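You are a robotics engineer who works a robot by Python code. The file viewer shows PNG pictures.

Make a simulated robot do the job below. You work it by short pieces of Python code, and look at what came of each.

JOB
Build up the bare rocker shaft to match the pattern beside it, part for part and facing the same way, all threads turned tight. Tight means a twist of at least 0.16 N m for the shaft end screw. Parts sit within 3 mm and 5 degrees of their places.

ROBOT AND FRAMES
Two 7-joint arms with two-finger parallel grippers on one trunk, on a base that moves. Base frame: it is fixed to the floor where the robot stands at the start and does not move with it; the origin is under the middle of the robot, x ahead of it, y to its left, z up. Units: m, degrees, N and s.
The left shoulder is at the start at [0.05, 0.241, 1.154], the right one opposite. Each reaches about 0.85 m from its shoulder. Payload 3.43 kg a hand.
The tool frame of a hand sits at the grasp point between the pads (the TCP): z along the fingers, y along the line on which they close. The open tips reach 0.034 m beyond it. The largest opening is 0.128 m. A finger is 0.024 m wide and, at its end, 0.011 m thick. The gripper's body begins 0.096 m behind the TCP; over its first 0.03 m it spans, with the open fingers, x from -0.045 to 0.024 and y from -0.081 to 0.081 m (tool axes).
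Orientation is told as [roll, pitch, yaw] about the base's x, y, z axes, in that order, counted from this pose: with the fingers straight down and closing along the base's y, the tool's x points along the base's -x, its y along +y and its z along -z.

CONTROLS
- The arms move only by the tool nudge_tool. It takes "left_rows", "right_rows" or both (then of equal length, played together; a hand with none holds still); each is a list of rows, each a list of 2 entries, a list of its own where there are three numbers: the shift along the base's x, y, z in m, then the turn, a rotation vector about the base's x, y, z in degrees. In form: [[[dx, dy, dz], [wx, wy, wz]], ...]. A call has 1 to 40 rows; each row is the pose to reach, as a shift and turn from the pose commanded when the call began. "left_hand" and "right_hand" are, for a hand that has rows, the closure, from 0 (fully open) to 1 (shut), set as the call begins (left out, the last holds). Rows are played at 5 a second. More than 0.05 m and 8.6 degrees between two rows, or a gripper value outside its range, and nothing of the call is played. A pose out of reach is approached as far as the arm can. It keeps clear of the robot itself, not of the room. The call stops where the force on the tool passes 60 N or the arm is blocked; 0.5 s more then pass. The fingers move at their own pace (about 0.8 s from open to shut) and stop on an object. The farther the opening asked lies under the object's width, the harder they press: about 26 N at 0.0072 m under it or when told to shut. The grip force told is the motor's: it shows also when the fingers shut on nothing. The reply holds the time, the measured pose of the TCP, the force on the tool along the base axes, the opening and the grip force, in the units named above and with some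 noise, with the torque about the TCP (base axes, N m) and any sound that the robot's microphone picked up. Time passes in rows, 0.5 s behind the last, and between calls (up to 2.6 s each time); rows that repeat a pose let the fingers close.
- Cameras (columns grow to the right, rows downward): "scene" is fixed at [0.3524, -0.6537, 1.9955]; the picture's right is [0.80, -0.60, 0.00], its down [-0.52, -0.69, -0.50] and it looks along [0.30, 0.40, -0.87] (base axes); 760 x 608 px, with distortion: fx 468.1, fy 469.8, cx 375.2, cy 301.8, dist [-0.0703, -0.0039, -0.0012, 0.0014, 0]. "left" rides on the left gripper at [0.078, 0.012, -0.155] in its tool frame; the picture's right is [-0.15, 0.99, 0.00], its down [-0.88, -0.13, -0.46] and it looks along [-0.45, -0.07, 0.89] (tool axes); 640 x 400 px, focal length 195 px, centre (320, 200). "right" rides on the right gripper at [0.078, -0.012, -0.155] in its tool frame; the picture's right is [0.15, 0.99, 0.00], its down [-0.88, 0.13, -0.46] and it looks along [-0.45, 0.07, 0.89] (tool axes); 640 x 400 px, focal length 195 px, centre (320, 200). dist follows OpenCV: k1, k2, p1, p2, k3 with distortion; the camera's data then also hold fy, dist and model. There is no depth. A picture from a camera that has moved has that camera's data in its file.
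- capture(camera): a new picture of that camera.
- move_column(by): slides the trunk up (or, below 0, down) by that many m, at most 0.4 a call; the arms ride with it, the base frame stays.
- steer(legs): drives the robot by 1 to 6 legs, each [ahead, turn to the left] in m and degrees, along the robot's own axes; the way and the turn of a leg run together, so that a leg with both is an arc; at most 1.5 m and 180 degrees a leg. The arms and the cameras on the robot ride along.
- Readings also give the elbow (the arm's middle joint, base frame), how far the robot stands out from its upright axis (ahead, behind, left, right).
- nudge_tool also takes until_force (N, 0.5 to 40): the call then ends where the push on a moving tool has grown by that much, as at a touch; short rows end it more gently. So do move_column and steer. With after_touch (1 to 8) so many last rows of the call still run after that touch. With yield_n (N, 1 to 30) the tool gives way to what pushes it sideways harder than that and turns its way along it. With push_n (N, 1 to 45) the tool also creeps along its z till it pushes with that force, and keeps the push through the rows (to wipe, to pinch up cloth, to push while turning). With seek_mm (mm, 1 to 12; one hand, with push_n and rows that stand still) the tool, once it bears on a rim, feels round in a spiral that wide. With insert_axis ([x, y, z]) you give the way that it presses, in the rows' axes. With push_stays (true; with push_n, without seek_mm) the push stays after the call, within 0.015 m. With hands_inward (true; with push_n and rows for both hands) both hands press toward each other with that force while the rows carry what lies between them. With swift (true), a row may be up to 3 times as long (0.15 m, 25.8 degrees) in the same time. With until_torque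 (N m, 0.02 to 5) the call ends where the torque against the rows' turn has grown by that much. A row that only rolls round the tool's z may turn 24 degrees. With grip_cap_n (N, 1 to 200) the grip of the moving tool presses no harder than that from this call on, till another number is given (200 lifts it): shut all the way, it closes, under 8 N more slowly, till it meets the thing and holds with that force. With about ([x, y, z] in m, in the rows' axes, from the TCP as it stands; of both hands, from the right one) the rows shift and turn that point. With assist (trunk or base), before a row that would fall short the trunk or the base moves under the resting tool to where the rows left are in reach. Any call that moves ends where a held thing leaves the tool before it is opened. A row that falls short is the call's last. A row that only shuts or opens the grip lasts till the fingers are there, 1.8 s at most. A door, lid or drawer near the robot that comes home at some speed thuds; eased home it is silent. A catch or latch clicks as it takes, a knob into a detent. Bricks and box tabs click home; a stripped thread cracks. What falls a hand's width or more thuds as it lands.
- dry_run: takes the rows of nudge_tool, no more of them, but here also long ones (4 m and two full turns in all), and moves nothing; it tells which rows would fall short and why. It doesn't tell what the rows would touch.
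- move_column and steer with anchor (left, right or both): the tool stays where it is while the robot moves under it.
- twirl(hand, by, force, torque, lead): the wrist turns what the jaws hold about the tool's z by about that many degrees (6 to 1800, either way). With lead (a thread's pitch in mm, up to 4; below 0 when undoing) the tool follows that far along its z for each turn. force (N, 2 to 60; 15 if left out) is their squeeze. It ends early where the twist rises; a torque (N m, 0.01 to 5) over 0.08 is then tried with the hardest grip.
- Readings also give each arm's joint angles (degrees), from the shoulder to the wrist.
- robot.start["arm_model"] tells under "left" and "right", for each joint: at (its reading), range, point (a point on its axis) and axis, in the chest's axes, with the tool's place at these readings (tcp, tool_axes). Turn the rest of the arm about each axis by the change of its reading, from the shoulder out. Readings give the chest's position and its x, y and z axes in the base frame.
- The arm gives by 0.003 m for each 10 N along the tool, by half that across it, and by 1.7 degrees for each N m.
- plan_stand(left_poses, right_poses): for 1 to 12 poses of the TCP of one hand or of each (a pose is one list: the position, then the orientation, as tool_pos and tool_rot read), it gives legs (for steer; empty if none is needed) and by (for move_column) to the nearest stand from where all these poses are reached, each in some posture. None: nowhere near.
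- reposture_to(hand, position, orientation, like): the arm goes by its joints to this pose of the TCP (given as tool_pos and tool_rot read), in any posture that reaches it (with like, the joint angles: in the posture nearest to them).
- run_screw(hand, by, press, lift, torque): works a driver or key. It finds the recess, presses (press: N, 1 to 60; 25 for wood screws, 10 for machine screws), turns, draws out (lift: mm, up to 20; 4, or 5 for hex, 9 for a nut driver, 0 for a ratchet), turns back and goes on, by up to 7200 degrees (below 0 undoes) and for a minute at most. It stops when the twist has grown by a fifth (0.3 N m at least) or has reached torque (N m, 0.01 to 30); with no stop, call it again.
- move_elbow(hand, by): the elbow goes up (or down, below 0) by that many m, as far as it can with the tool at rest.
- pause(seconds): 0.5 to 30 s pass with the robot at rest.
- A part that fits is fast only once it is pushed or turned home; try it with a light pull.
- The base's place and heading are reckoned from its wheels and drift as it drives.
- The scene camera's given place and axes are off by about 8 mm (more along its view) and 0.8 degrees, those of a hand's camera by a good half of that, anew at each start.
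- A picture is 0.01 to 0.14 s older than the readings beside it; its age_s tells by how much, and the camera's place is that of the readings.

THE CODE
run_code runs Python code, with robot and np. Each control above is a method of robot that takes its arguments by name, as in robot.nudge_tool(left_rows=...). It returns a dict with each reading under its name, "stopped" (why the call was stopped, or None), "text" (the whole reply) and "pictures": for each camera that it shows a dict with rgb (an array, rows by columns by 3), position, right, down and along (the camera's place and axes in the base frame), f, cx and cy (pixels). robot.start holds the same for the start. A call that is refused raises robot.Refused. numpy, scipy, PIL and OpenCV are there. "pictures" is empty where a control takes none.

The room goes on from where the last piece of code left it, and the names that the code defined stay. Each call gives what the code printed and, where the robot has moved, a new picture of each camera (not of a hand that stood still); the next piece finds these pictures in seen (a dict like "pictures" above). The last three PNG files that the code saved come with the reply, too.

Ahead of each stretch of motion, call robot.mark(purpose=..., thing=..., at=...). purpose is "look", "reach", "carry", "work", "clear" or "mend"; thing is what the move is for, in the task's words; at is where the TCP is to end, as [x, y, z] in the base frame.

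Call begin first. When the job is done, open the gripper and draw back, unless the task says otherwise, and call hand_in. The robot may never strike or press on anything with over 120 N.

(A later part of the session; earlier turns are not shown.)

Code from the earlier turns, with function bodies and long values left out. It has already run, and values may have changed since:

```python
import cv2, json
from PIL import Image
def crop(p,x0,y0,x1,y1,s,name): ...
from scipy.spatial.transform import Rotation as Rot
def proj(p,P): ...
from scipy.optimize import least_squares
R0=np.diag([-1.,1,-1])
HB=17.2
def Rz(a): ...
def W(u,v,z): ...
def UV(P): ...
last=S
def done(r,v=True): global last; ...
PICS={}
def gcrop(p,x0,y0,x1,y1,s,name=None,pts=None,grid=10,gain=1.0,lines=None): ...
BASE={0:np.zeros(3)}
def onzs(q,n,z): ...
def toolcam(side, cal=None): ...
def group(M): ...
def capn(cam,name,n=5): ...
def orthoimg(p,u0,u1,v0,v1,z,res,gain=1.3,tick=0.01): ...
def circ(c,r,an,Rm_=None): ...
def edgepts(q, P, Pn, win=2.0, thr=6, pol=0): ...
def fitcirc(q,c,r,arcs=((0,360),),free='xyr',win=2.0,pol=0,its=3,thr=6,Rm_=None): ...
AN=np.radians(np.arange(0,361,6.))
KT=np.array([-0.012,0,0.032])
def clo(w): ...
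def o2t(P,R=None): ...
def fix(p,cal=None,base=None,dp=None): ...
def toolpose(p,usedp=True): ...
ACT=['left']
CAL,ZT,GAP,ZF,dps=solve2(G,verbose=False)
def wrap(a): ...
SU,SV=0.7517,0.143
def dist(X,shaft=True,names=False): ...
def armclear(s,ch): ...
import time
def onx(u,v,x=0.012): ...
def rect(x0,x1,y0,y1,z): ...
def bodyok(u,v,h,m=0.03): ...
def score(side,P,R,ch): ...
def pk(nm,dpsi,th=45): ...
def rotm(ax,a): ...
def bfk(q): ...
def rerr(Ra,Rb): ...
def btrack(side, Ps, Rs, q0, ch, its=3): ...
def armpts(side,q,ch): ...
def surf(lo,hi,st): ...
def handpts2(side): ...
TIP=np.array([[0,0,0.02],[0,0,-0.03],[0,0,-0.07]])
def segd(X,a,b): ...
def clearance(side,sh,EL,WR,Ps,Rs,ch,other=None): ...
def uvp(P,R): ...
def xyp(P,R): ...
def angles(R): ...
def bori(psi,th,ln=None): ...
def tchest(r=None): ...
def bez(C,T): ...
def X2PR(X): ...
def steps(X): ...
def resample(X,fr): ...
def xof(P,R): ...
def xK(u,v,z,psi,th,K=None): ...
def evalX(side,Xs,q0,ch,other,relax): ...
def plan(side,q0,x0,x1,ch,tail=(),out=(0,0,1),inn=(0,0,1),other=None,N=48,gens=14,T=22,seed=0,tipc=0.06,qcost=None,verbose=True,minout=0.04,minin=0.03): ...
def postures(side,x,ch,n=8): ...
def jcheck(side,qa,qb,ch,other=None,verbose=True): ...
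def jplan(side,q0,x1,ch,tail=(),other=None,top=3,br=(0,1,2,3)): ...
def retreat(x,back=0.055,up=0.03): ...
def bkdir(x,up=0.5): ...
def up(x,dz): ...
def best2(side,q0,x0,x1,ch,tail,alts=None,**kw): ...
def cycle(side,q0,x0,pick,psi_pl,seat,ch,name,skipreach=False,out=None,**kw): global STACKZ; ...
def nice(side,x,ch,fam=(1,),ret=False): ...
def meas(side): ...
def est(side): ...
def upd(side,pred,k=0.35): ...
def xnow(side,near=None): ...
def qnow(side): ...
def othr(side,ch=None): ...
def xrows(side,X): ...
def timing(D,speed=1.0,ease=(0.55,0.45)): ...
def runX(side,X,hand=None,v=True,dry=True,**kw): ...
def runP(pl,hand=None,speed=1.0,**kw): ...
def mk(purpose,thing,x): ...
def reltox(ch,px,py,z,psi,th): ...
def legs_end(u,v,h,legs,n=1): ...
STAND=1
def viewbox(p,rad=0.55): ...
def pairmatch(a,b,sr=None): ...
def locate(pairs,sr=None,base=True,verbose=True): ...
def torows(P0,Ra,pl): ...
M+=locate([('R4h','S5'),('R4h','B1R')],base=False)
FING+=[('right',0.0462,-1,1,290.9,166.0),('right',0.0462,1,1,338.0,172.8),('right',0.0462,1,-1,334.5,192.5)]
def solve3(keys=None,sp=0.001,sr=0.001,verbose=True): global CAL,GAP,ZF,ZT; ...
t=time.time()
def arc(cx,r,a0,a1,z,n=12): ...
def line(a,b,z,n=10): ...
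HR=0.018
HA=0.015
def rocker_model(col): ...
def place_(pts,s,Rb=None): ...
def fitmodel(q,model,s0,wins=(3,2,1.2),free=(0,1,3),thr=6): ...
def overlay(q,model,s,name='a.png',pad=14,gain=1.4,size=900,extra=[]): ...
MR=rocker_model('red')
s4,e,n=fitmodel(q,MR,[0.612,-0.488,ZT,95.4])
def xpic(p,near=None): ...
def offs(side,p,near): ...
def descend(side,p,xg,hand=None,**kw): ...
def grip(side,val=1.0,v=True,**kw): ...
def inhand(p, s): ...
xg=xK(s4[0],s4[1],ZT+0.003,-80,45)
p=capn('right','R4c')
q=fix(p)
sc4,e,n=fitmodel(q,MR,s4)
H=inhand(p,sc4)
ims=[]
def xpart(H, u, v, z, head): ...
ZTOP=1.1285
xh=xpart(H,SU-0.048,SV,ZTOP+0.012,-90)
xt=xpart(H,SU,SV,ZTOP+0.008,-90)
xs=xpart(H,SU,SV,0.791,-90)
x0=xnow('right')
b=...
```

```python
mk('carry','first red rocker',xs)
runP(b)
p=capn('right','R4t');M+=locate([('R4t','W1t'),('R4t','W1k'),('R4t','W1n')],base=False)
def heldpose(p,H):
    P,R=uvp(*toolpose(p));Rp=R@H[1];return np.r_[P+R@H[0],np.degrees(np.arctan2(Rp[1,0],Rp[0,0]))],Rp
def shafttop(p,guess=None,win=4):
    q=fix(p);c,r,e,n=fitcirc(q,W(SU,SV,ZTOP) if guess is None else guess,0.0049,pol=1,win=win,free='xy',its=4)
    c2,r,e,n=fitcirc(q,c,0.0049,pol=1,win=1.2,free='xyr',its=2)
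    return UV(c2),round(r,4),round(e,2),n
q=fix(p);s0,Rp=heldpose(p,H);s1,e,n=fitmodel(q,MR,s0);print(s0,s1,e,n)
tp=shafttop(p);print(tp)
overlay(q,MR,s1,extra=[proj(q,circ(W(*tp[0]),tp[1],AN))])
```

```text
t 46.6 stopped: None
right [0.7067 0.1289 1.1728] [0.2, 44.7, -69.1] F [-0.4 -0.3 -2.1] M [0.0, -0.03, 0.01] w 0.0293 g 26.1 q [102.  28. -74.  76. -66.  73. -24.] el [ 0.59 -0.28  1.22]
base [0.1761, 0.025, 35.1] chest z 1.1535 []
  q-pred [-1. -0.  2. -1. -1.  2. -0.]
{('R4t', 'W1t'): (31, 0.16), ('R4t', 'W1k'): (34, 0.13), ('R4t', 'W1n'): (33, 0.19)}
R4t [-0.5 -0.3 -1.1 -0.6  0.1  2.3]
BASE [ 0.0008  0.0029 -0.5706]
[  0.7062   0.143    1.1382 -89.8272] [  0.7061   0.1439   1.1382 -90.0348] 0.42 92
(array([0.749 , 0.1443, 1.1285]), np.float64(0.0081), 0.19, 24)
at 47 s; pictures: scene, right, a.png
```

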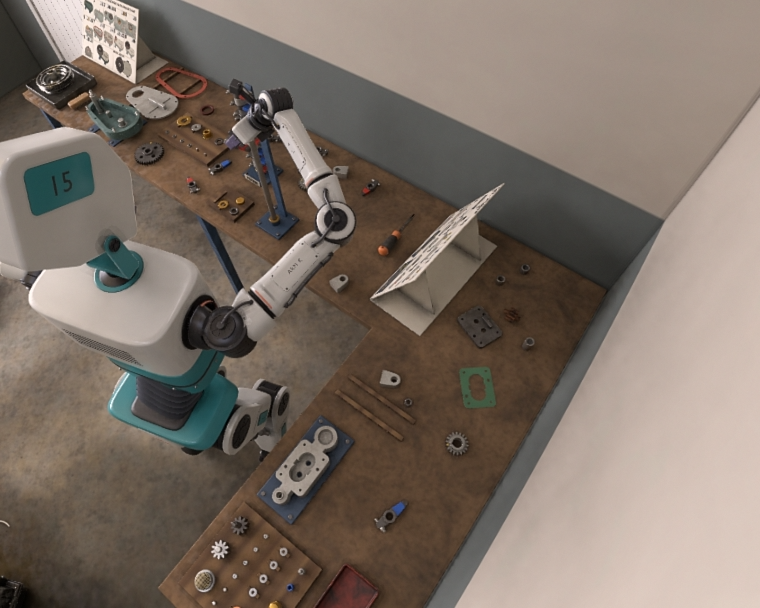

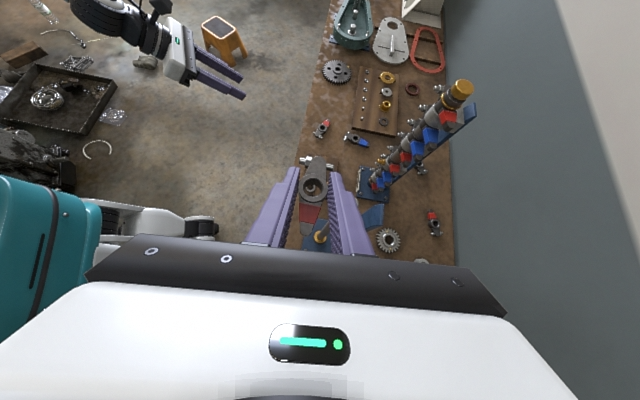

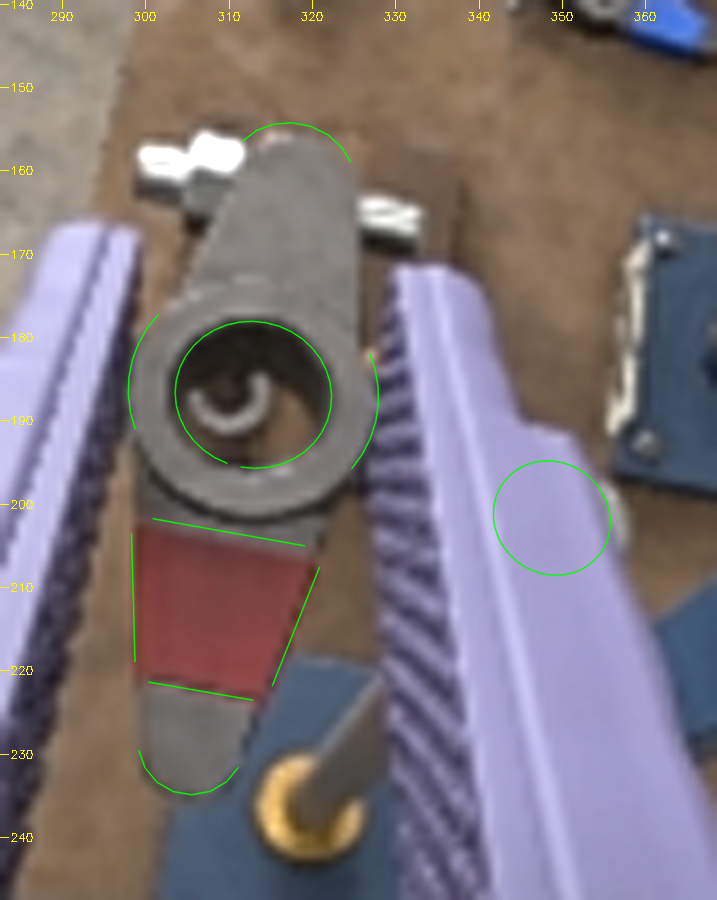

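```python
solve3(verbose=False)
obs=[]
for k in('W1i','W1j'):
    qq=fix(PICS[k]);c_=shafttop(PICS[k],win=2);print(k,c_)
q=fix(p);H=inhand(PICS['R4c'],fitmodel(fix(PICS['R4c']),MR,sc4)[0]);s0,Rp=heldpose(p,H);print(s0,H[0])
cw,rw,e,n=fitcirc(q,W(SU,SV,0.791),0.017,arcs=((100,300),),free='xy');print('washer',UV(cw),e,n)
cw2,rw,e,n=fitcirc(fix(PICS['W1n']),W(SU,SV,0.791),0.017,arcs=((70,320),),free='xy');print('washer left cam',UV(cw2),e,n)
gcrop(p,305,180,375,250,13,'a.png',lines=[proj(q,circ(W(SU,SV,1.1265),0.009,AN)),proj(q,circ(W(SU,SV,0.791),0.017,AN))])
```

```text
W1i (array([0.7515, 0.1432, 1.1285]), np.float64(0.0049), 0.18, 71)
W1j (array([0.752 , 0.1429, 1.1285]), np.float64(0.0048), 0.1, 72)
[  0.7063   0.1431   1.1386 -89.8532] [-0.0148  0.0002  0.0326]
washer [0.7513 0.1436 0.791 ] 0.09206261522277678 39
washer left cam [0.7521 0.1433 0.791 ] 0.20205688346824682 49
at 47 s; pictures: a.png
```

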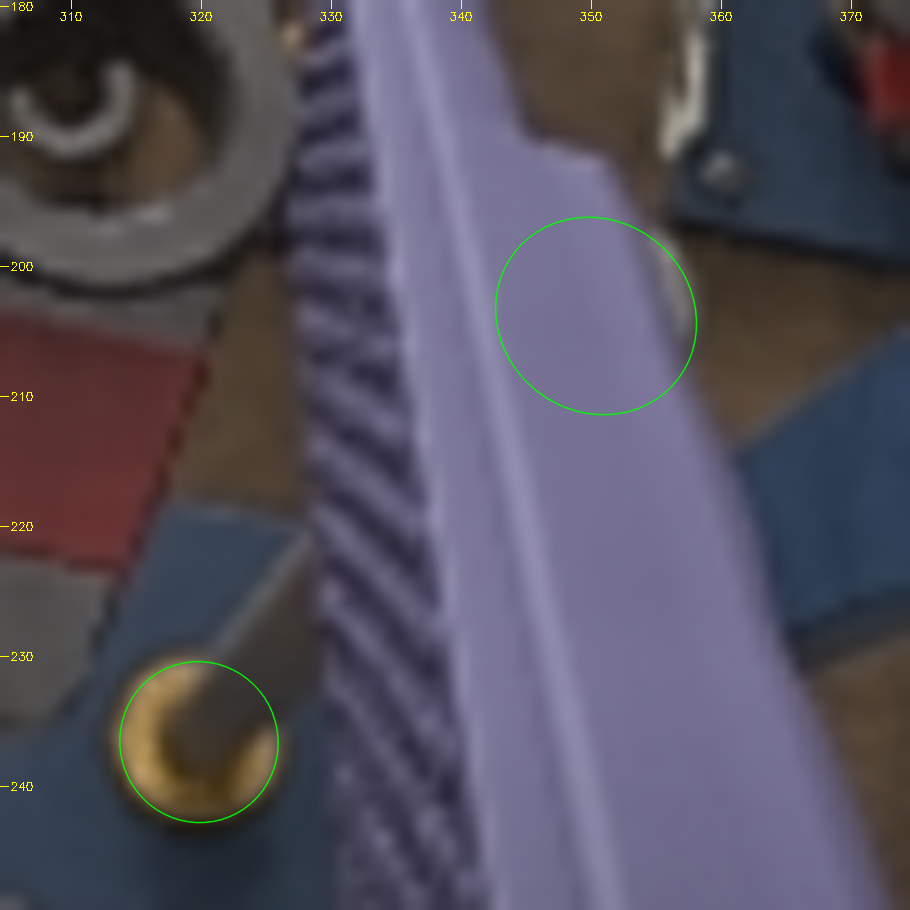

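```python
d=offs('right',p,93);print(d)
x0=xnow('right',93);xt=xpart(H,SU,SV,ZTOP+0.006,-90)+d
runX('right',[x0+(xt-x0)*np.array([0.55,0.55,0.1,0.5,0.5,0.5]),x0+(xt-x0)*np.array([0.95,0.95,0.5,1,1,1]),xt])
p=capn('right','R4u');locate([('R4u','R4t'),('R4u','W1k')],base=False,verbose=False);s0,Rp=heldpose(p,H);print(s0)
q=fix(p);overlay(q,MR,s0,extra=[proj(q,circ(W(SU,SV,ZTOP),0.0049,AN))])
dxy=np.array([SU-s0[0],SV-s0[1],0,0,0,0]);x0=xnow('right',93)
if np.linalg.norm(dxy)<0.003:
    runX('right',[x0+dxy+[0,0,-z,0,0,0] for z in(0.003,0.008,0.013,0.018,0.023,0.028,0.033)],until_force=6)
    p=capn('right','R4v');q=fix(p);s0,Rp=heldpose(p,H);print(s0);overlay(q,MR,s0,'b.png')
```

```text
[-0.0018 -0.0004  0.0015 -0.0493  0.0669 -0.0316]
t 47.7 stopped: None
right [0.7494 0.1287 1.1701] [0.1, 44.7, -69.2] F [-0.2  1.  -2.4] M [-0.03, -0.04, -0.01] w 0.0294 g 25.7 q [102.  24. -73.  63. -66.  76. -32.] el [ 0.6  -0.26  1.22]
base [0.1761, 0.025, 35.1] chest z 1.1535 []
[  0.7502   0.1433   1.1362 -90.0522]
t 49.4 stopped: stopped in row 6 (right hand): the force on the tool changed by as much as was asked; the commanded pose now lies on the row's line, as far along as the tool got
right [0.7515 0.13   1.151 ] [-0.2, 44.7, -69.4] F [-0.2 -2.2 -2.4] M [-0.06, -0.03, -0.01] w 0.0293 g 25.7 q [100.  24. -73.  65. -66.  74. -32.] el [ 0.6  -0.26  1.21]
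base [0.1761, 0.025, 35.1] chest z 1.1535 []
[  0.7516   0.1427   1.1184 -89.9787]
at 49 s; pictures: scene, right, a.png, b.png
```

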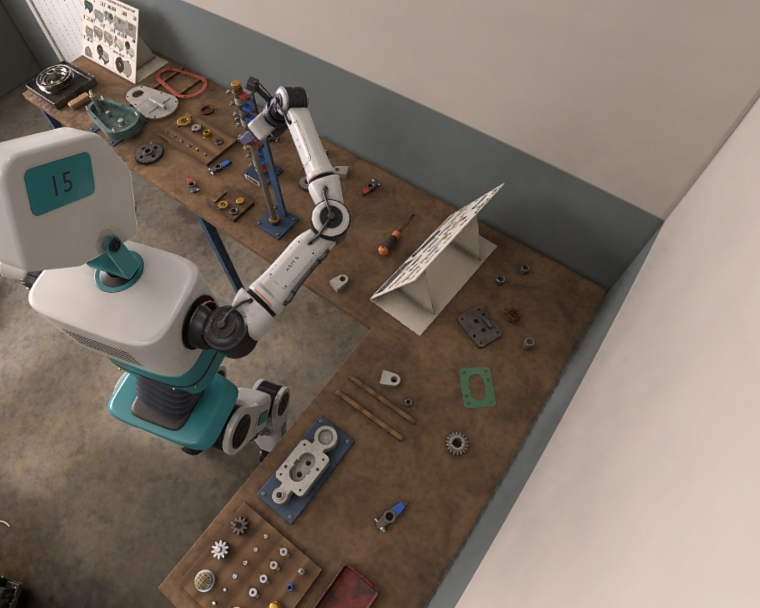

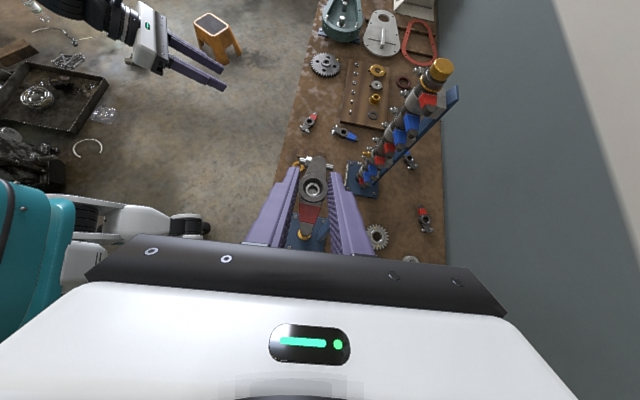

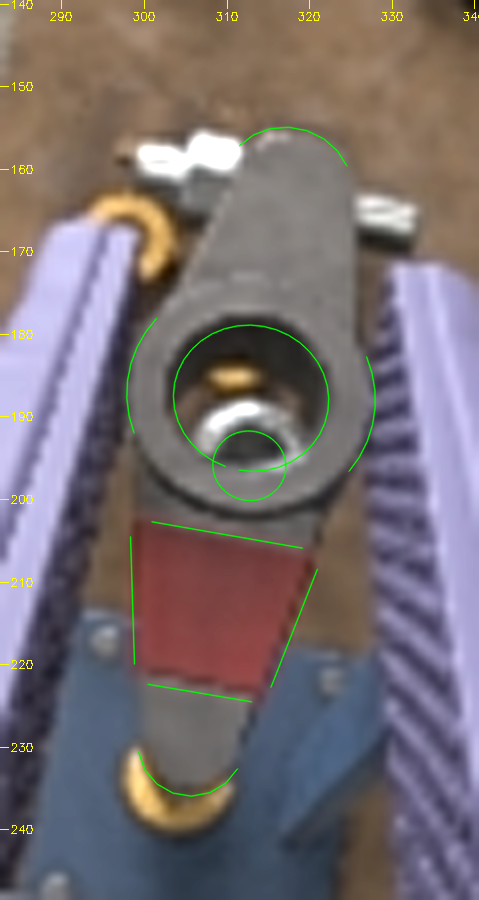

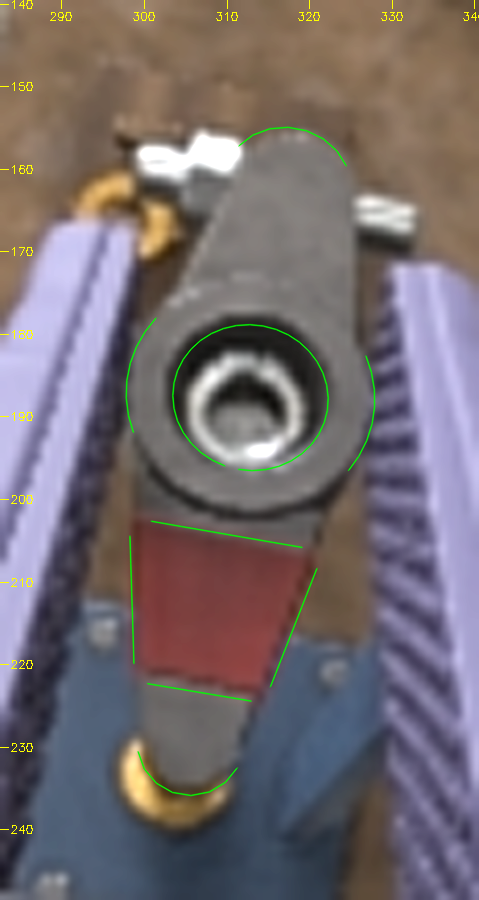

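```python
x0=xnow('right',93)
runX('right',[x0+[0,-0.0009,-z,0,0,0] for z in(0.0005,0.004,0.009,0.014,0.019,0.024)],until_force=8)
p=capn('right','R4w');q=fix(p);s0,Rp=heldpose(p,H);print(s0);overlay(q,MR,s0,'b.png')
```

```text
t 51.0 stopped: None
right [0.7513 0.1292 1.1294] [0.1, 45.0, -69.4] F [ 3.6 -0.8 -1.4] M [0.02, -0.09, 0.0] w 0.0293 g 26.2 q [ 97.  26. -74.  68. -68.  71. -32.] el [ 0.6  -0.27  1.19]
base [0.1762, 0.025, 35.1] chest z 1.1535 []
[  0.7511   0.1414   1.0947 -90.1612]
at 51 s; pictures: scene, right, b.png
```

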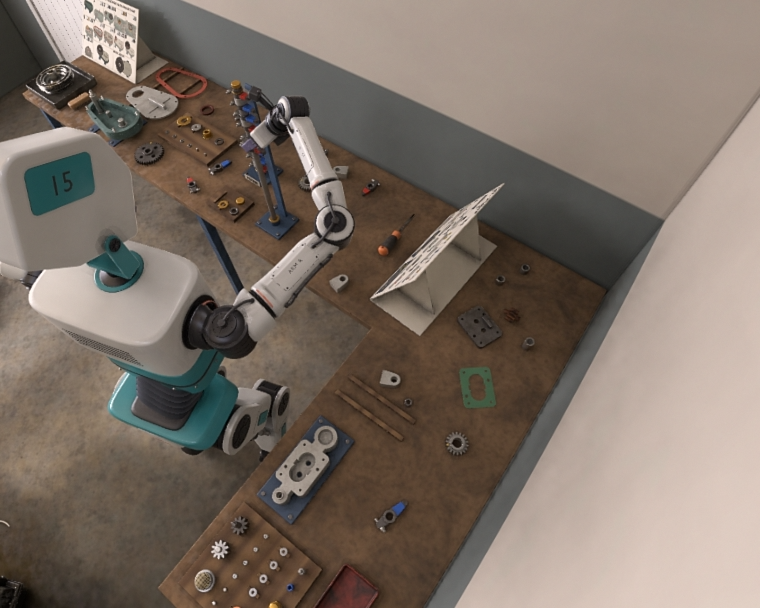

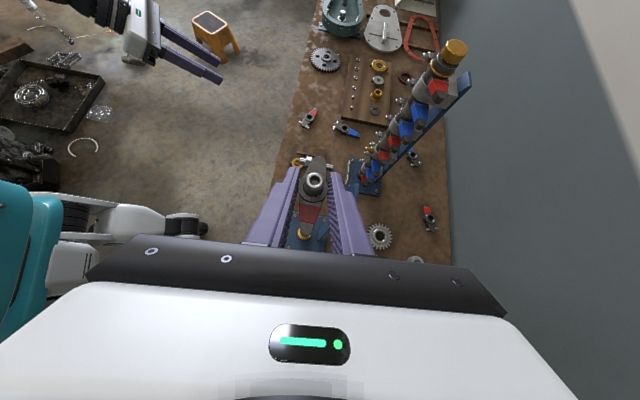

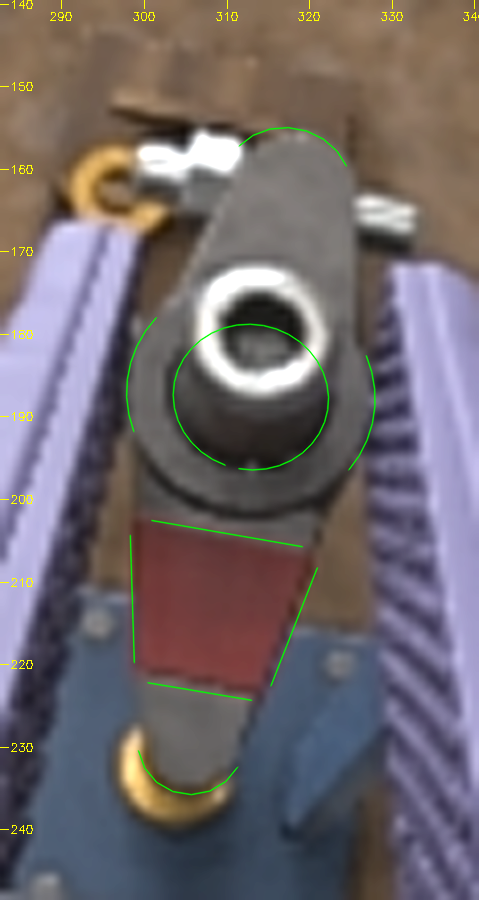

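```python
def latfix(side,k=0.0003,dead=0.8):
    F=UV(Rz(BASE[STAND][2])@np.array(last[side+'_contact_force']))[:2];n=np.linalg.norm(F)
    return np.r_[np.clip(F*max(0,1-dead/max(n,1e-6))*k,-0.0015,0.0015),0,0,0,0]
def slide(side,dz,vmax=0.032,shift=None,**kw):
    x0=xnow(side);sh_=latfix(side) if shift is None else shift
    n=max(2,int(np.ceil(dz/vmax+1.4)));w=np.ones(n);w[0]=0.4;w[-1]=0.35
    if n>4:w[1]=0.8;w[-2]=0.75
    zs=np.cumsum(w)/w.sum()*dz
    return runX(side,[x0+sh_+[0,0,-z,0,0,0] for z in zs],**kw)
def seat(side,dz=0.014,f=6):
    x0=xnow(side);sh_=latfix(side)
    return runX(side,[x0+sh_+[0,0,-z,0,0,0] for z in np.arange(0.004,dz+1e-6,0.004)],until_force=f)
def partz(side,H):
    P,R=uvp(*o2t(*est(side)));Rp=R@H[1];return np.r_[P+R@H[0],np.degrees(np.arctan2(Rp[1,0],Rp[0,0]))]
print(partz('right',H))
slide('right',partz('right',H)[2]-0.799)
print(partz('right',H))
seat('right',0.016)
print(partz('right',H))
p=capn('right','R4s');locate([('R4s','W1n'),('R4s','W1l'),('R4s','L4b')],base=False);q=fix(p);s0,Rp=heldpose(p,H);print(s0);overlay(q,MR,s0,'b.png')
```

```text
[  0.7512   0.1416   1.0944 -90.023 ]
t 53.4 stopped: None
right [0.7525 0.1303 0.834 ] [0.0, 45.0, -69.4] F [ 2.1 -1.5 -1.7] M [-0.03, -0.03, -0.02] w 0.0293 g 26.2 q [ 67.  26. -79.  67. -76.  48. -50.] el [ 0.59 -0.28  1.05]
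base [0.1761, 0.025, 35.1] chest z 1.1535 []
[  0.7518   0.1419   0.7993 -90.0336]
t 54.7 stopped: stopped in row 4 (right hand): the force on the tool changed by as much as was asked; the commanded pose now lies on the row's line, as far along as the tool got
right [0.752  0.1304 0.8269] [-0.1, 45.0, -69.4] F [ 0.1 -1.6  0.3] M [0.0, -0.02, -0.01] w 0.0293 g 25.9 q [ 67.  26. -79.  66. -75.  48. -51.] el [ 0.58 -0.28  1.04]
base [0.1761, 0.025, 35.1] chest z 1.1534 []
[  0.751    0.1429   0.7935 -89.9804]
{('R4s', 'W1n'): (35, 0.16), ('R4s', 'W1l'): (35, 0.12), ('R4s', 'L4b'): (23, 0.15)}
R4s [ 1.1  1.4 -0.5 -0.1 -0.3 -0.8]
BASE [ 0.0007  0.0024 -0.5392]
[  0.7522   0.1437   0.7931 -90.0079]
at 55 s; pictures: scene, right, b.png
```

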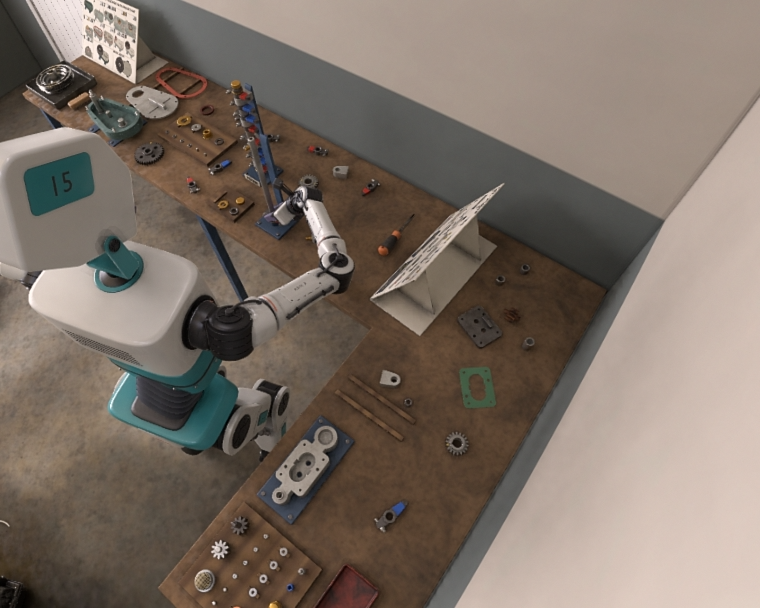

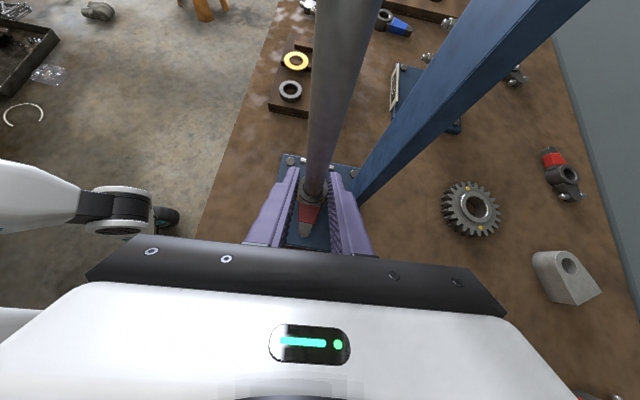

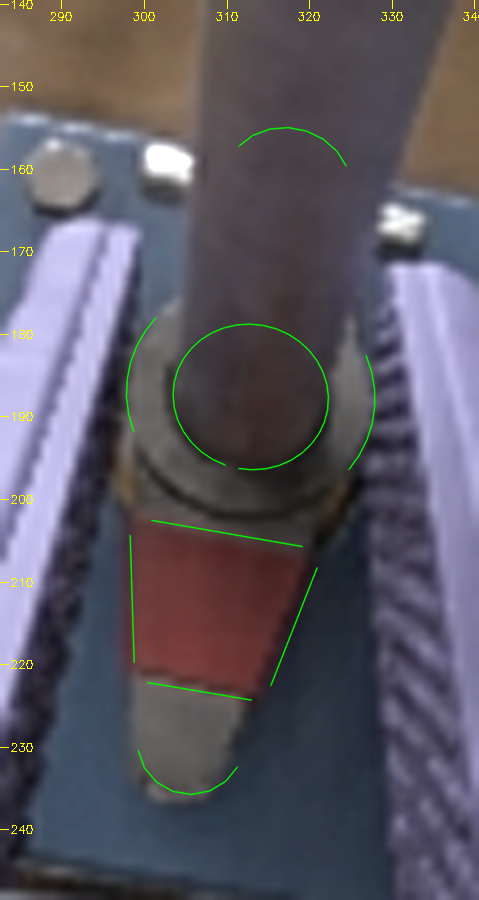

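```python
def fityaw(p,col,z,guess=-90):
    q=fix(p);m=rocker_model(col);m=[m[i] for i in(1,2,3,5)]
    s,e,n=fitmodel(q,m,[SU,SV,z,guess],wins=(2.5,1.5,1.2),free=(3,));return round(float(s[3]),1),e,n
print(fityaw(p,'red',0.7925))
def planH(side,x1,tail=(),head=None,turn=None,inn=(0,0,1),q0=None,x0=None,ch=None,other='auto',**kw):
    ch=ch or tchest();x0=xnow(side) if x0 is None else x0;q0=qnow(side) if q0 is None else q0
    other=othr(side,ch) if isinstance(other,str) else other
    hd=[x0]
    if head is not None:
        hd=np.linspace(x0,x0+np.r_[head,0,0,0],8);q0=btrack(side,*X2PR(hd[None]),q0,ch)[0][0,-1];kw.setdefault('out',head);kw.setdefault('minout',0.02)
    d=wrap(x1[3]-x0[3]);alts=None if turn is None else [d+360*turn]
    r=best2(side,q0,hd[-1],x1,ch,list(tail),alts=alts,inn=inn,other=other,**kw)
    r['D']=np.vstack([hd[:-1],r['D']]) if head is not None else r['D'];return r
def backhead(x,b=0.028,u=0.018): return np.array([-b*np.cos(np.radians(x[3])),-b*np.sin(np.radians(x[3])),u])
def release_and(pl,w,**kw):
    side=pl['side'];X=np.vstack([xnow(side,pl['D'][0,3]),timing(pl['D'],ease=(0.4,0.45))])
    rows,end=xrows(side,X);rows[0]=[[0.,0.,0.],[0.,0.,0.]]
    if len(rows)>40:raise RuntimeError('too long %d'%len(rows))
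    d=robot.dry_run(**{side+'_rows':rows})
    if 'every row is in reach' not in d['text']:print('DRY:',d['text']);raise RuntimeError('not run')
    ACT[:]=[side];r=done(robot.nudge_tool(**{side+'_rows':rows,side+'_hand':clo(w)},**kw));upd(side,end if r['stopped'] is None else None)
    print('  q-pred',np.round(qnow(side)-pl['q']));return r
HP_=0.026
def ped_model(oil=False):
    z=HP_
    return [(arc(0,0.0093,0,350,z-0.0005,36),0),(arc(0,0.0172,100,260,z,16),0),(line((0.003,0.0175),(0.032,0.0194),z),0),(line((0.003,-0.0175),(0.032,-0.0194),z),0),(line((0.0355,-0.016),(0.0355,0.016),z),0)]
MP=ped_model()
qq=fix(PICS['R4c']);sp4,e,n=fitmodel(qq,MP,[0.525,-0.503,ZT,115],wins=(4,3,2,1.2));print(sp4,e,n);overlay(qq,MP,sp4,gain=1.0)
STACKZ=0.81
xg=xK(sp4[0],sp4[1],ZT+0.003,sp4[3],45)
a=planH('right',up(xg,0.045),[xg],head=backhead(xnow('right')))
```

```text
(-88.8, 0.33, 19)
[  0.5255  -0.4987   0.7605 111.3218] 0.27 77
OK  cost 10.3 rows 15 len 0.67 err 0.0000 mg 22 arm 0.073 hand 0.044 tip 0.001 body 0.101 rate 21 [  58.   98.  -99.   64.  -36.   92. -144.] [  55.   92. -105.   59.  -30.   88. -150.]
at 55 s; pictures: a.png
```

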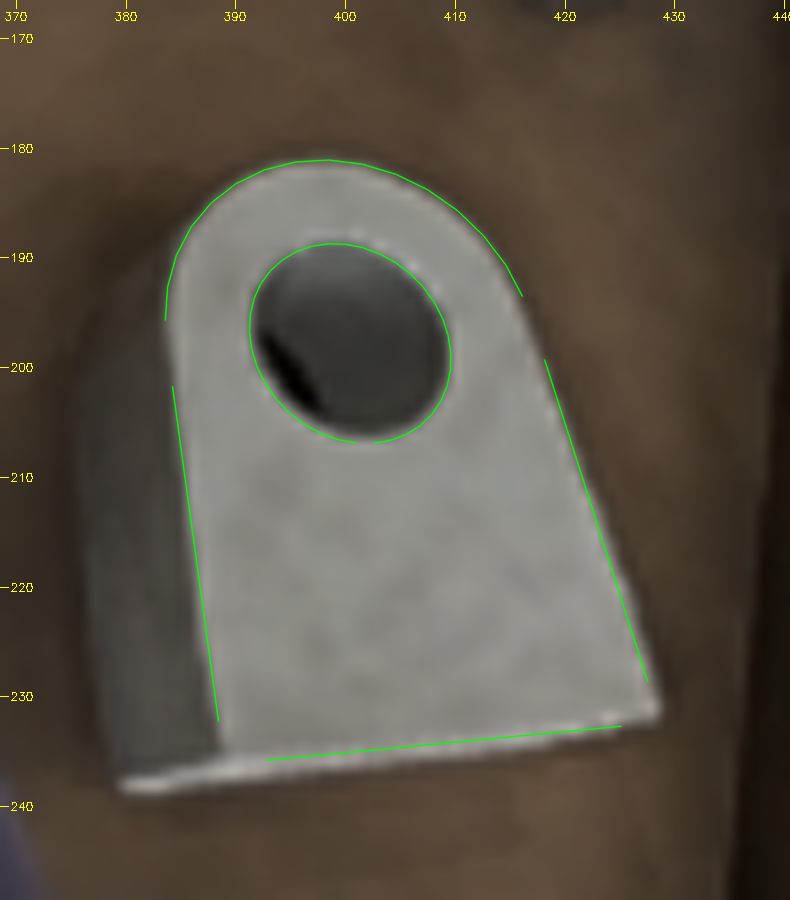

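```python
def xped(s,z=0.003,th=45,al=-0.009): return xK(s[0]+al*np.cos(np.radians(s[3])),s[1]+al*np.sin(np.radians(s[3])),ZT+z,s[3],th)
xg=xped(sp4)
a=planH('right',up(xg,0.05),[xg],head=backhead(xnow('right')))
mk('reach','first pedestal',xg)
release_and(a,0.0365)
p=capn('right','P4h');capn('scene','S7');M+=locate([('P4h','R4h'),('P4h','S5')],base=False)
q=fix(p);sp4,e,n=fitmodel(q,MP,sp4,wins=(4,3,2,1.2));print(sp4,e,n);overlay(q,MP,sp4,gain=1.0)
crop(PICS['S7'],250,195,305,245,14,'b.png')
```

```text
OK  cost 10.4 rows 15 len 0.68 err 0.0000 mg 20 arm 0.070 hand 0.039 tip 0.002 body 0.100 rate 20 [  57.   98.  -98.   62.  -36.   94. -145.] [  54.   91. -105.   55.  -29.   90. -152.]
t 59.2 stopped: None
right [ 0.5337 -0.5211  0.8452] [0.2, 45.0, -50.8] F [ 0.  -0.6 -0.5] M [0.03, 0.01, -0.01] w 0.0362 g 0.1 q [  57.   97.  -97.   61.  -36.   94. -146.] el [ 0.37 -0.55  1.16]
base [0.1761, 0.025, 35.1] chest z 1.1552 []
  q-pred [-1. -0.  0. -1.  0. -0. -1.]
{('P4h', 'R4h'): (37, 0.17), ('P4h', 'S5'): (54, 0.55)}
P4h [ 1.9 -2.2  0.7  1.4 -1.   0.5]
BASE [ 0.0007  0.0024 -0.5392]
[  0.5255  -0.5022   0.7605 111.9862] 0.23 82
at 59 s; pictures: scene, right, a.png, b.png
```

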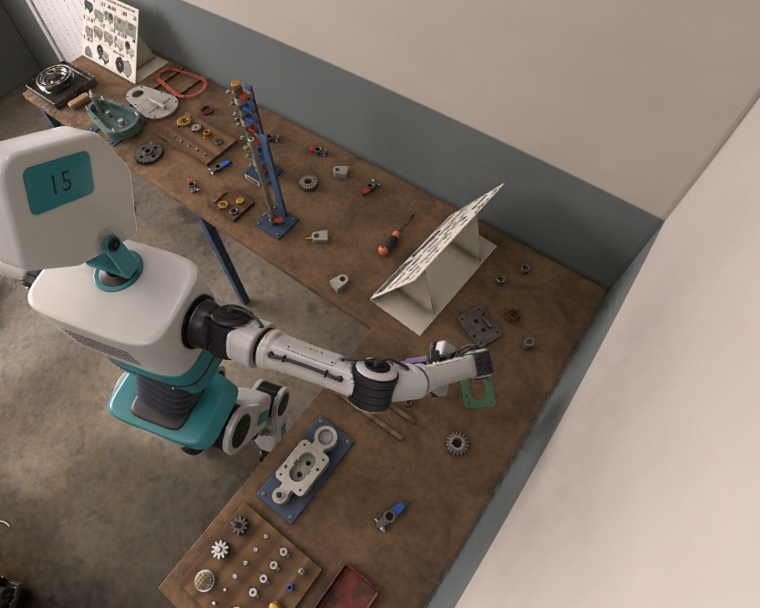

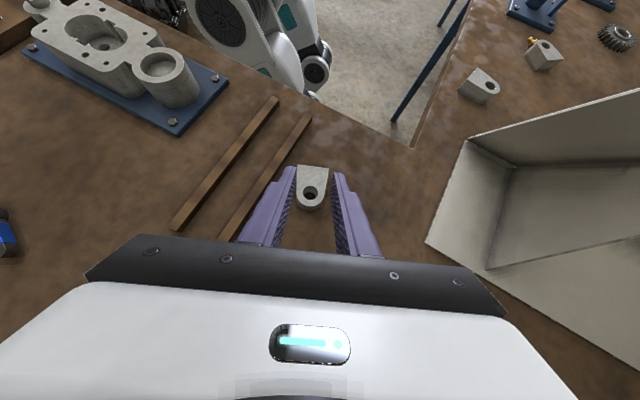

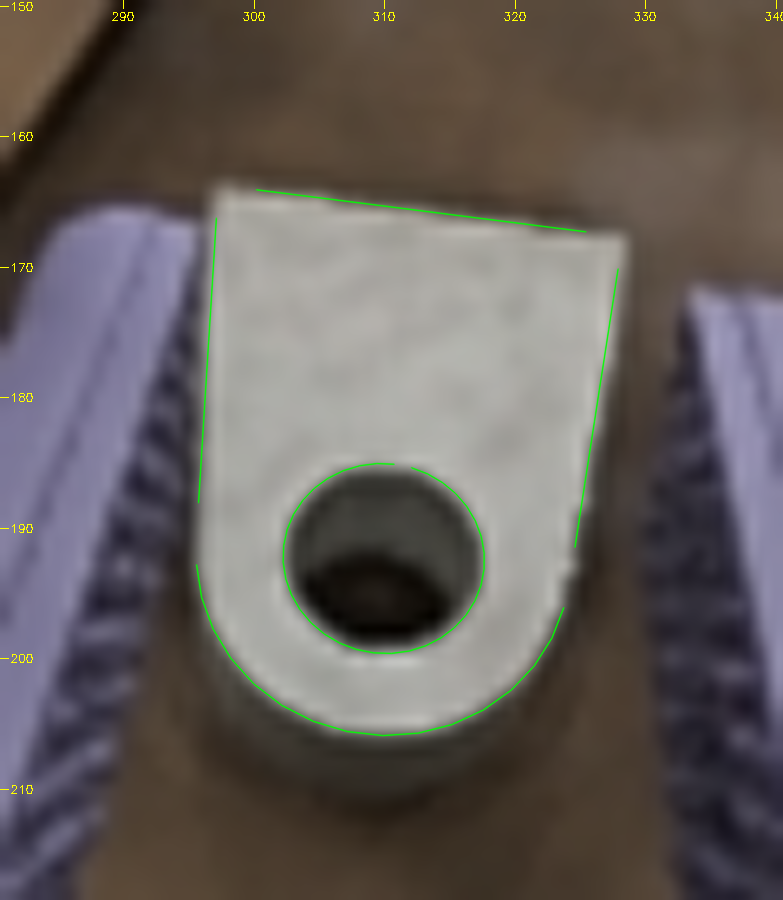

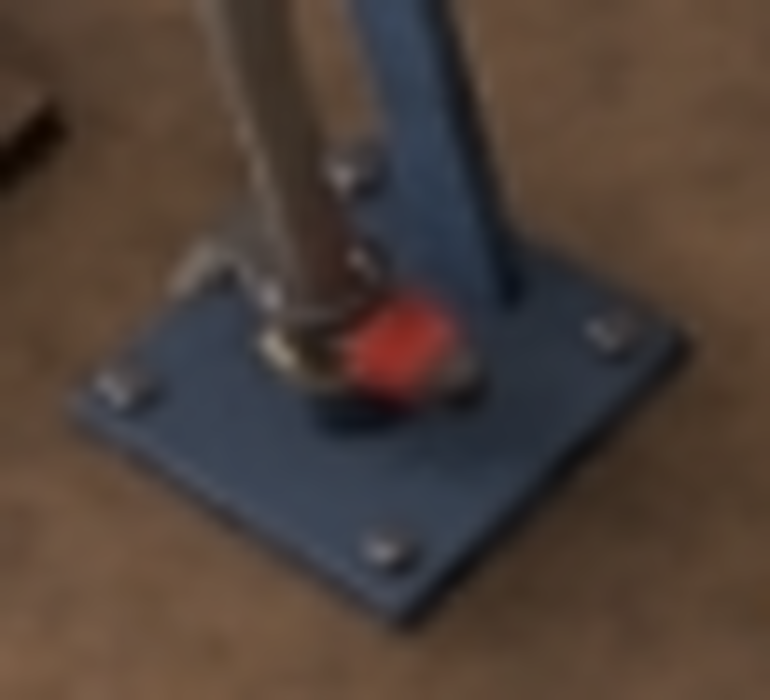

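```python
def descend(side,p,xg,hand=None,**kw):
    d=offs(side,p,xg[3]);x0=xnow(side,xg[3]);x1=xg+d
    C=np.array([x0,np.r_[x1[:2],x0[2]*0.8+x1[2]*0.2,x1[3:]],np.r_[x1[:2],x0[2]*0.4+x1[2]*0.6,x1[3:]],x1]);D=bez(C,30)
    fr=np.array([0.3,0.62,0.85,0.96,1.0]) if hand is None else np.array([0.08,0.2,0.4,0.66,0.87,0.97,1.0])
    if steps(D).sum()>2.8:fr=np.r_[np.linspace(0,0.88,int(steps(D).sum()+2))[1:],0.97,1]
    return runX(side,resample(D,fr),hand,**kw)
xg=xped(sp4)
descend('right',p,xg,hand=clo(0.05),v=False)
grip('right')
p=capn('right','P4c');locate([('P4c','P4h')],base=False,verbose=False);q=fix(p)
sc_,e,n=fitmodel(q,MP,sp4);print(sc_,e,n,xpic(p));overlay(q,MP,sc_,gain=1.0)
H=inhand(p,sc_);print(H[0])
xt=xpart(H,SU,SV,ZTOP+0.014,0);xs=xpart(H,SU,SV,0.81,0)
b=planH('right',xt,[xs],head=np.array([0,0,0.03]),inn=(-1,-0.3,0.5),turn=0,gens=18)
```

```text
t 62.1 stopped: None
right [ 0.5344 -0.5222  0.7949] [-0.1, 45.0, -50.4] F [ 0.2  0.6 -0.6] M [-0.01, 0.03, -0.03] w 0.0339 g 25.7 q [  52.   90. -103.   53.  -29.   90. -153.] el [ 0.4  -0.54  1.14]
base [0.1761, 0.025, 35.1] chest z 1.1551 []
[  0.5269  -0.5018   0.7605 112.9239] 0.3 82 [  0.5356  -0.5237   0.7941 111.895   45.0256  -0.0681]
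[-0.0072  0.0002  0.0404]
OK  cost 14.9 rows 21 len 0.88 err 0.0000 mg 11 arm 0.086 hand 0.046 tip 0.000 body 0.031 rate 15 [ 110.    1.  -81.   75. -119.  104.   84.] [  80.    1. -104.   80. -143.   85.  108.]
at 62 s; pictures: scene, right, a.png
```

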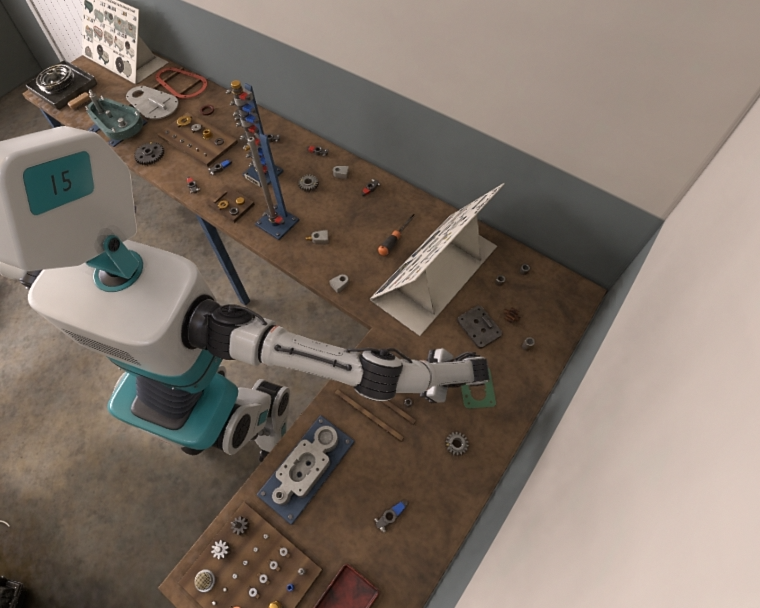

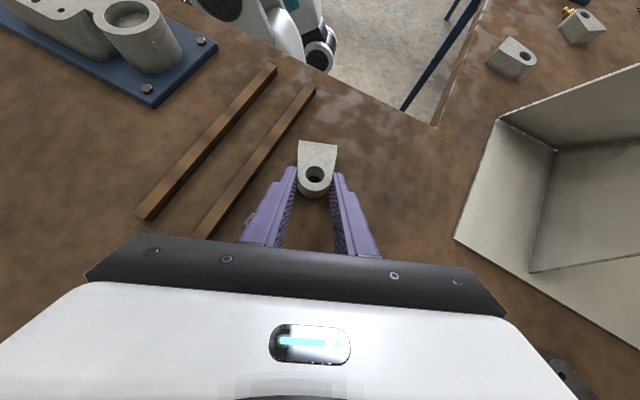

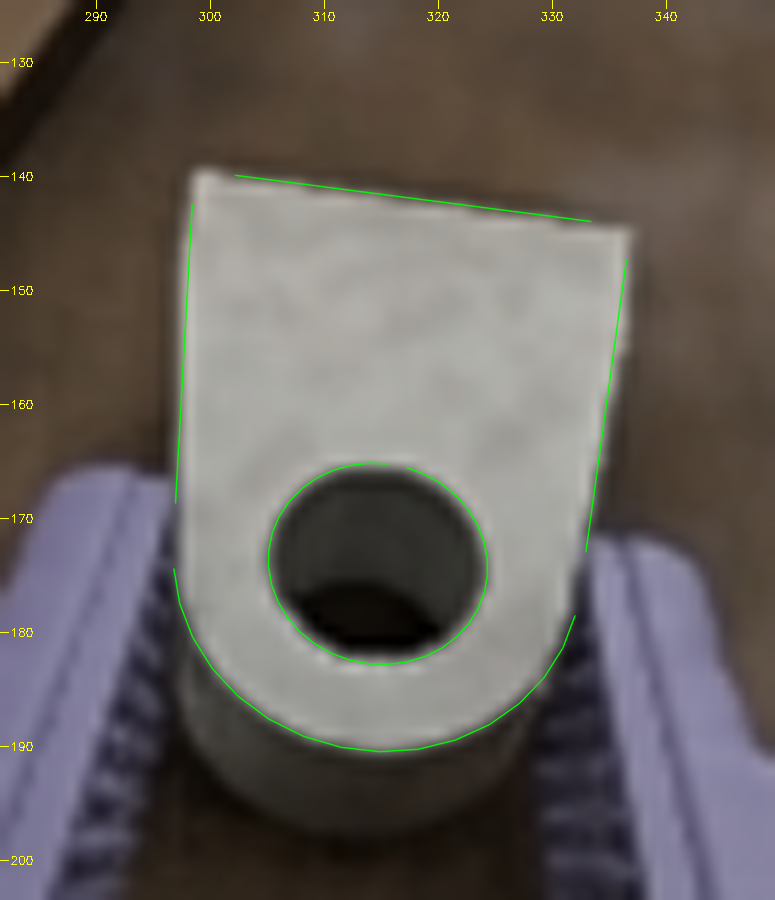

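```python
TIP0=TIP.copy()
OUTL={'ped':np.array([[0.036,0.02,0],[0.036,-0.02,0],[0.036,0,0],[0.018,0,0],[0,0,0],[-0.017,0,0]]),'rocker':np.array([[0.056,0,0],[0.03,0,0],[0,0,0],[-0.035,0.015,0],[-0.035,-0.02,0]]),'ring':np.array([[0.015,0,0],[-0.015,0,0],[0,0.015,0],[0,-0.015,0]])}
def hold(kind=None,H=None):
    global TIP
    TIP=TIP0 if kind is None else np.vstack([TIP0,OUTL[kind]@H[1].T+H[0]])
def pathclear(pl):
    X=timing(pl['D']);P_,R_=X2PR(X);return np.round(dist(P_[:,None]+np.swapaxes(R_@TIP.T,1,2)).min(1)*1000).astype(int)
hold('ped',H)
b=planH('right',xt,[xs],head=np.array([0,0,0.03]),inn=(-1,-0.3,0.7),turn=0,gens=20);print(pathclear(b))
if b['ok']:
    mk('carry','first pedestal',xs);runP(b)
    p=capn('right','P4t');M+=locate([('P4t','W1t'),('P4t','W1j'),('P4t','R4t')],base=False)
    q=fix(p);s0,Rp=heldpose(p,H);s1,e,n=fitmodel(q,MP,s0,free=(0,1,2,3));print(s0,s1,e,n)
    overlay(q,MP,s0,extra=[proj(q,circ(W(SU,SV,ZTOP),0.0049,AN)),proj(q,circ(W(SU,SV,0.81),0.015,AN))],gain=1.1)
```

```text
OK  cost 14.8 rows 20 len 0.87 err 0.0000 mg 11 arm 0.086 hand 0.045 tip 0.000 body 0.031 rate 16 [ 111.    1.  -81.   75. -118.  104.   85.] [  80.    1. -105.   80. -142.   85.  108.]
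[ 25  66 101 116  92  76  67  83 116 153 194 236 260 219 180 142 110  84  63  47  37  24  14]
t 67.2 stopped: None
right [0.7277 0.1431 1.178 ] [0.0, 45.0, -163.3] F [ 0.2 -1.  -1.4] M [0.0, 0.04, 0.0] w 0.0339 g 26.4 q [ 114.    2.  -85.   75. -114.  101.   86.] el [ 0.56 -0.15  1.28]
base [0.1761, 0.025, 35.1] chest z 1.1532 []
  q-pred [ 3.  0. -4. -0.  4. -3.  1.]
{('P4t', 'W1t'): (142, 0.11), ('P4t', 'W1j'): (147, 0.12), ('P4t', 'R4t'): (48, 0.12)}
P4t [ 0.6 -1.1 -0.  -0.3  0.2  0.7]
BASE [ 0.0007  0.0024 -0.5392]
[0.7516 0.1416 1.1427 0.1032] [ 0.7522  0.1419  1.1406 -1.9762] 0.16 77
at 67 s; pictures: scene, right, a.png
```

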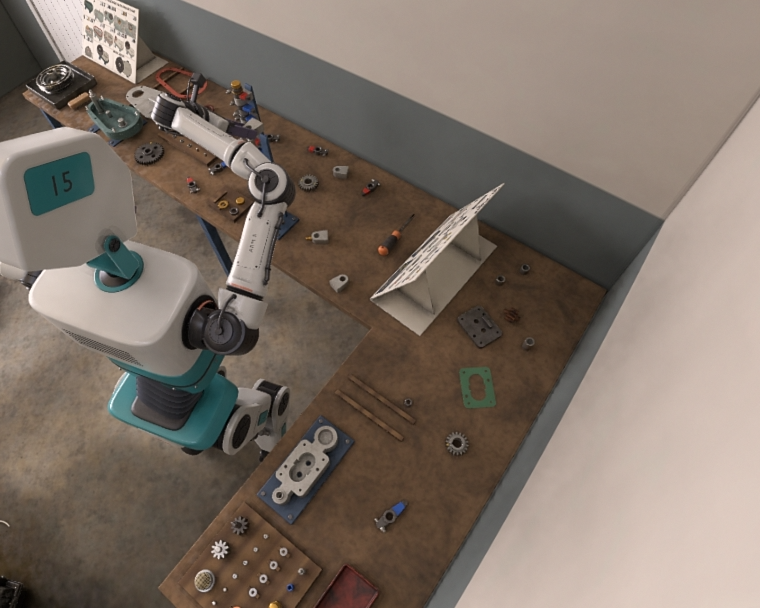

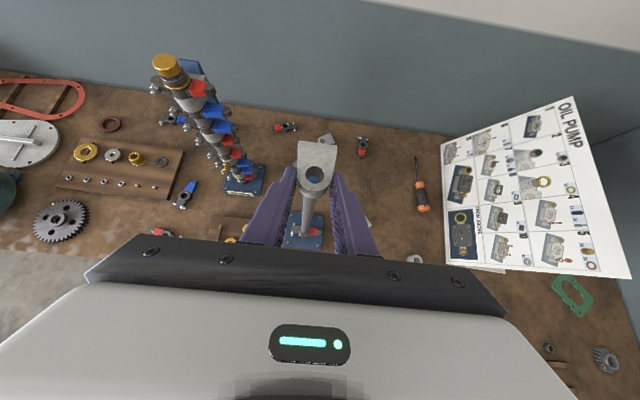

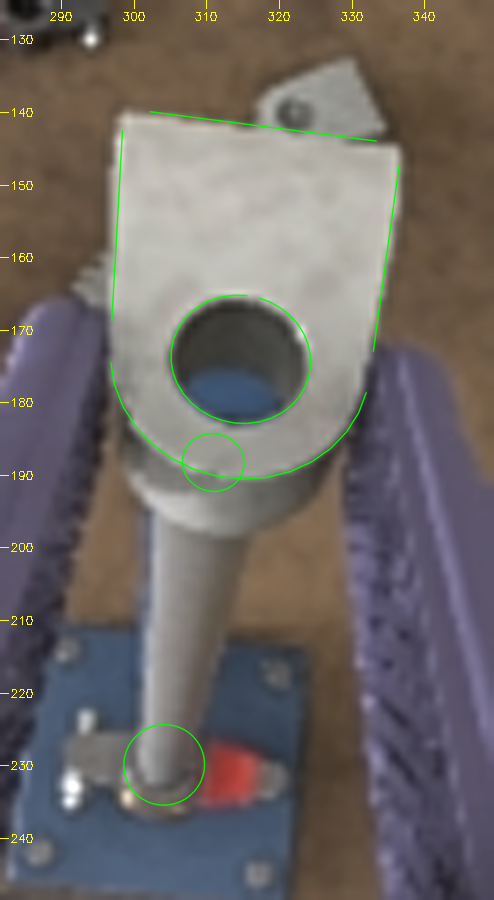

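```python
def ped_model2(r,wf,xf,rb,z):
    a=np.degrees(np.arctan2(wf-r,xf));k=np.tan(np.radians(a))
    return [(arc(0,rb,0,350,z-0.0003,36),0),(arc(0,r,125,235,z,12),0),(line((0.008,r+0.008*k),(xf-0.003,wf-0.003*k),z),0),(line((0.008,-r-0.008*k),(xf-0.003,-wf+0.003*k),z),0),(line((xf,-0.016),(xf,0.016),z),0)]
for k,s_ in(('P4h',sp4),('P4c',sc_),('P4t',s0)):
    qq=fix(PICS[k]);par=np.array([0.017,0.019,0.035,0.0093]);s_=np.array(s_)
    for win in(2,1.5,1.2):
        m=ped_model2(*par,HP_);E=[edgepts(qq,place_(pts,s_),place_(pts*[1.05,1.05,1],s_),win,6,0) for pts,pol in m]
        def f(x):
            mm=ped_model2(*(par+x[3:]),HP_);t=s_+np.array([x[0],x[1],0,x[2]*1500])
            return np.concatenate([((proj(qq,place_(pts,t))-e)*n).sum(1)[ok] for (pts,_),(e,n,ok) in zip(mm,E)])
        r=least_squares(f,np.zeros(7),loss='cauchy',f_scale=0.3,x_scale=0.001);par=par+r.x[3:];s_=s_+np.array([r.x[0],r.x[1],0,r.x[2]*1500])
    print(k,s_,par*1000,np.median(np.abs(r.fun)),inhand(PICS[k],s_)[0],s_[3]-xpic(PICS[k])[3])
gcrop(p,285,205,330,250,18,'a.png',gain=1.2,lines=[proj(q,place_(pts,np.array([SU,SV,0.7925,-90]))) for pts,_ in MR])
```

```text
P4h [  0.5255  -0.5023   0.7605 111.8815] [17.0742 20.3756 35.4008  8.9399] 0.09852026835285471 [-0.0435 -0.0017  0.0749] 0.5789095111255023
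P4c [  0.5269  -0.5019   0.7605 112.7153] [16.9832 20.4878 35.2111  8.988 ] 0.09521852670800618 [-0.0072  0.0001  0.0404] 0.8203628127967875
P4t [ 0.7511  0.1419  1.1427 -0.1567] [16.9469 20.8161 35.4502  9.0461] 0.15522100358812158 [-0.0075 -0.0001  0.0401] 0.7690284049251139
at 67 s; pictures: a.png
```

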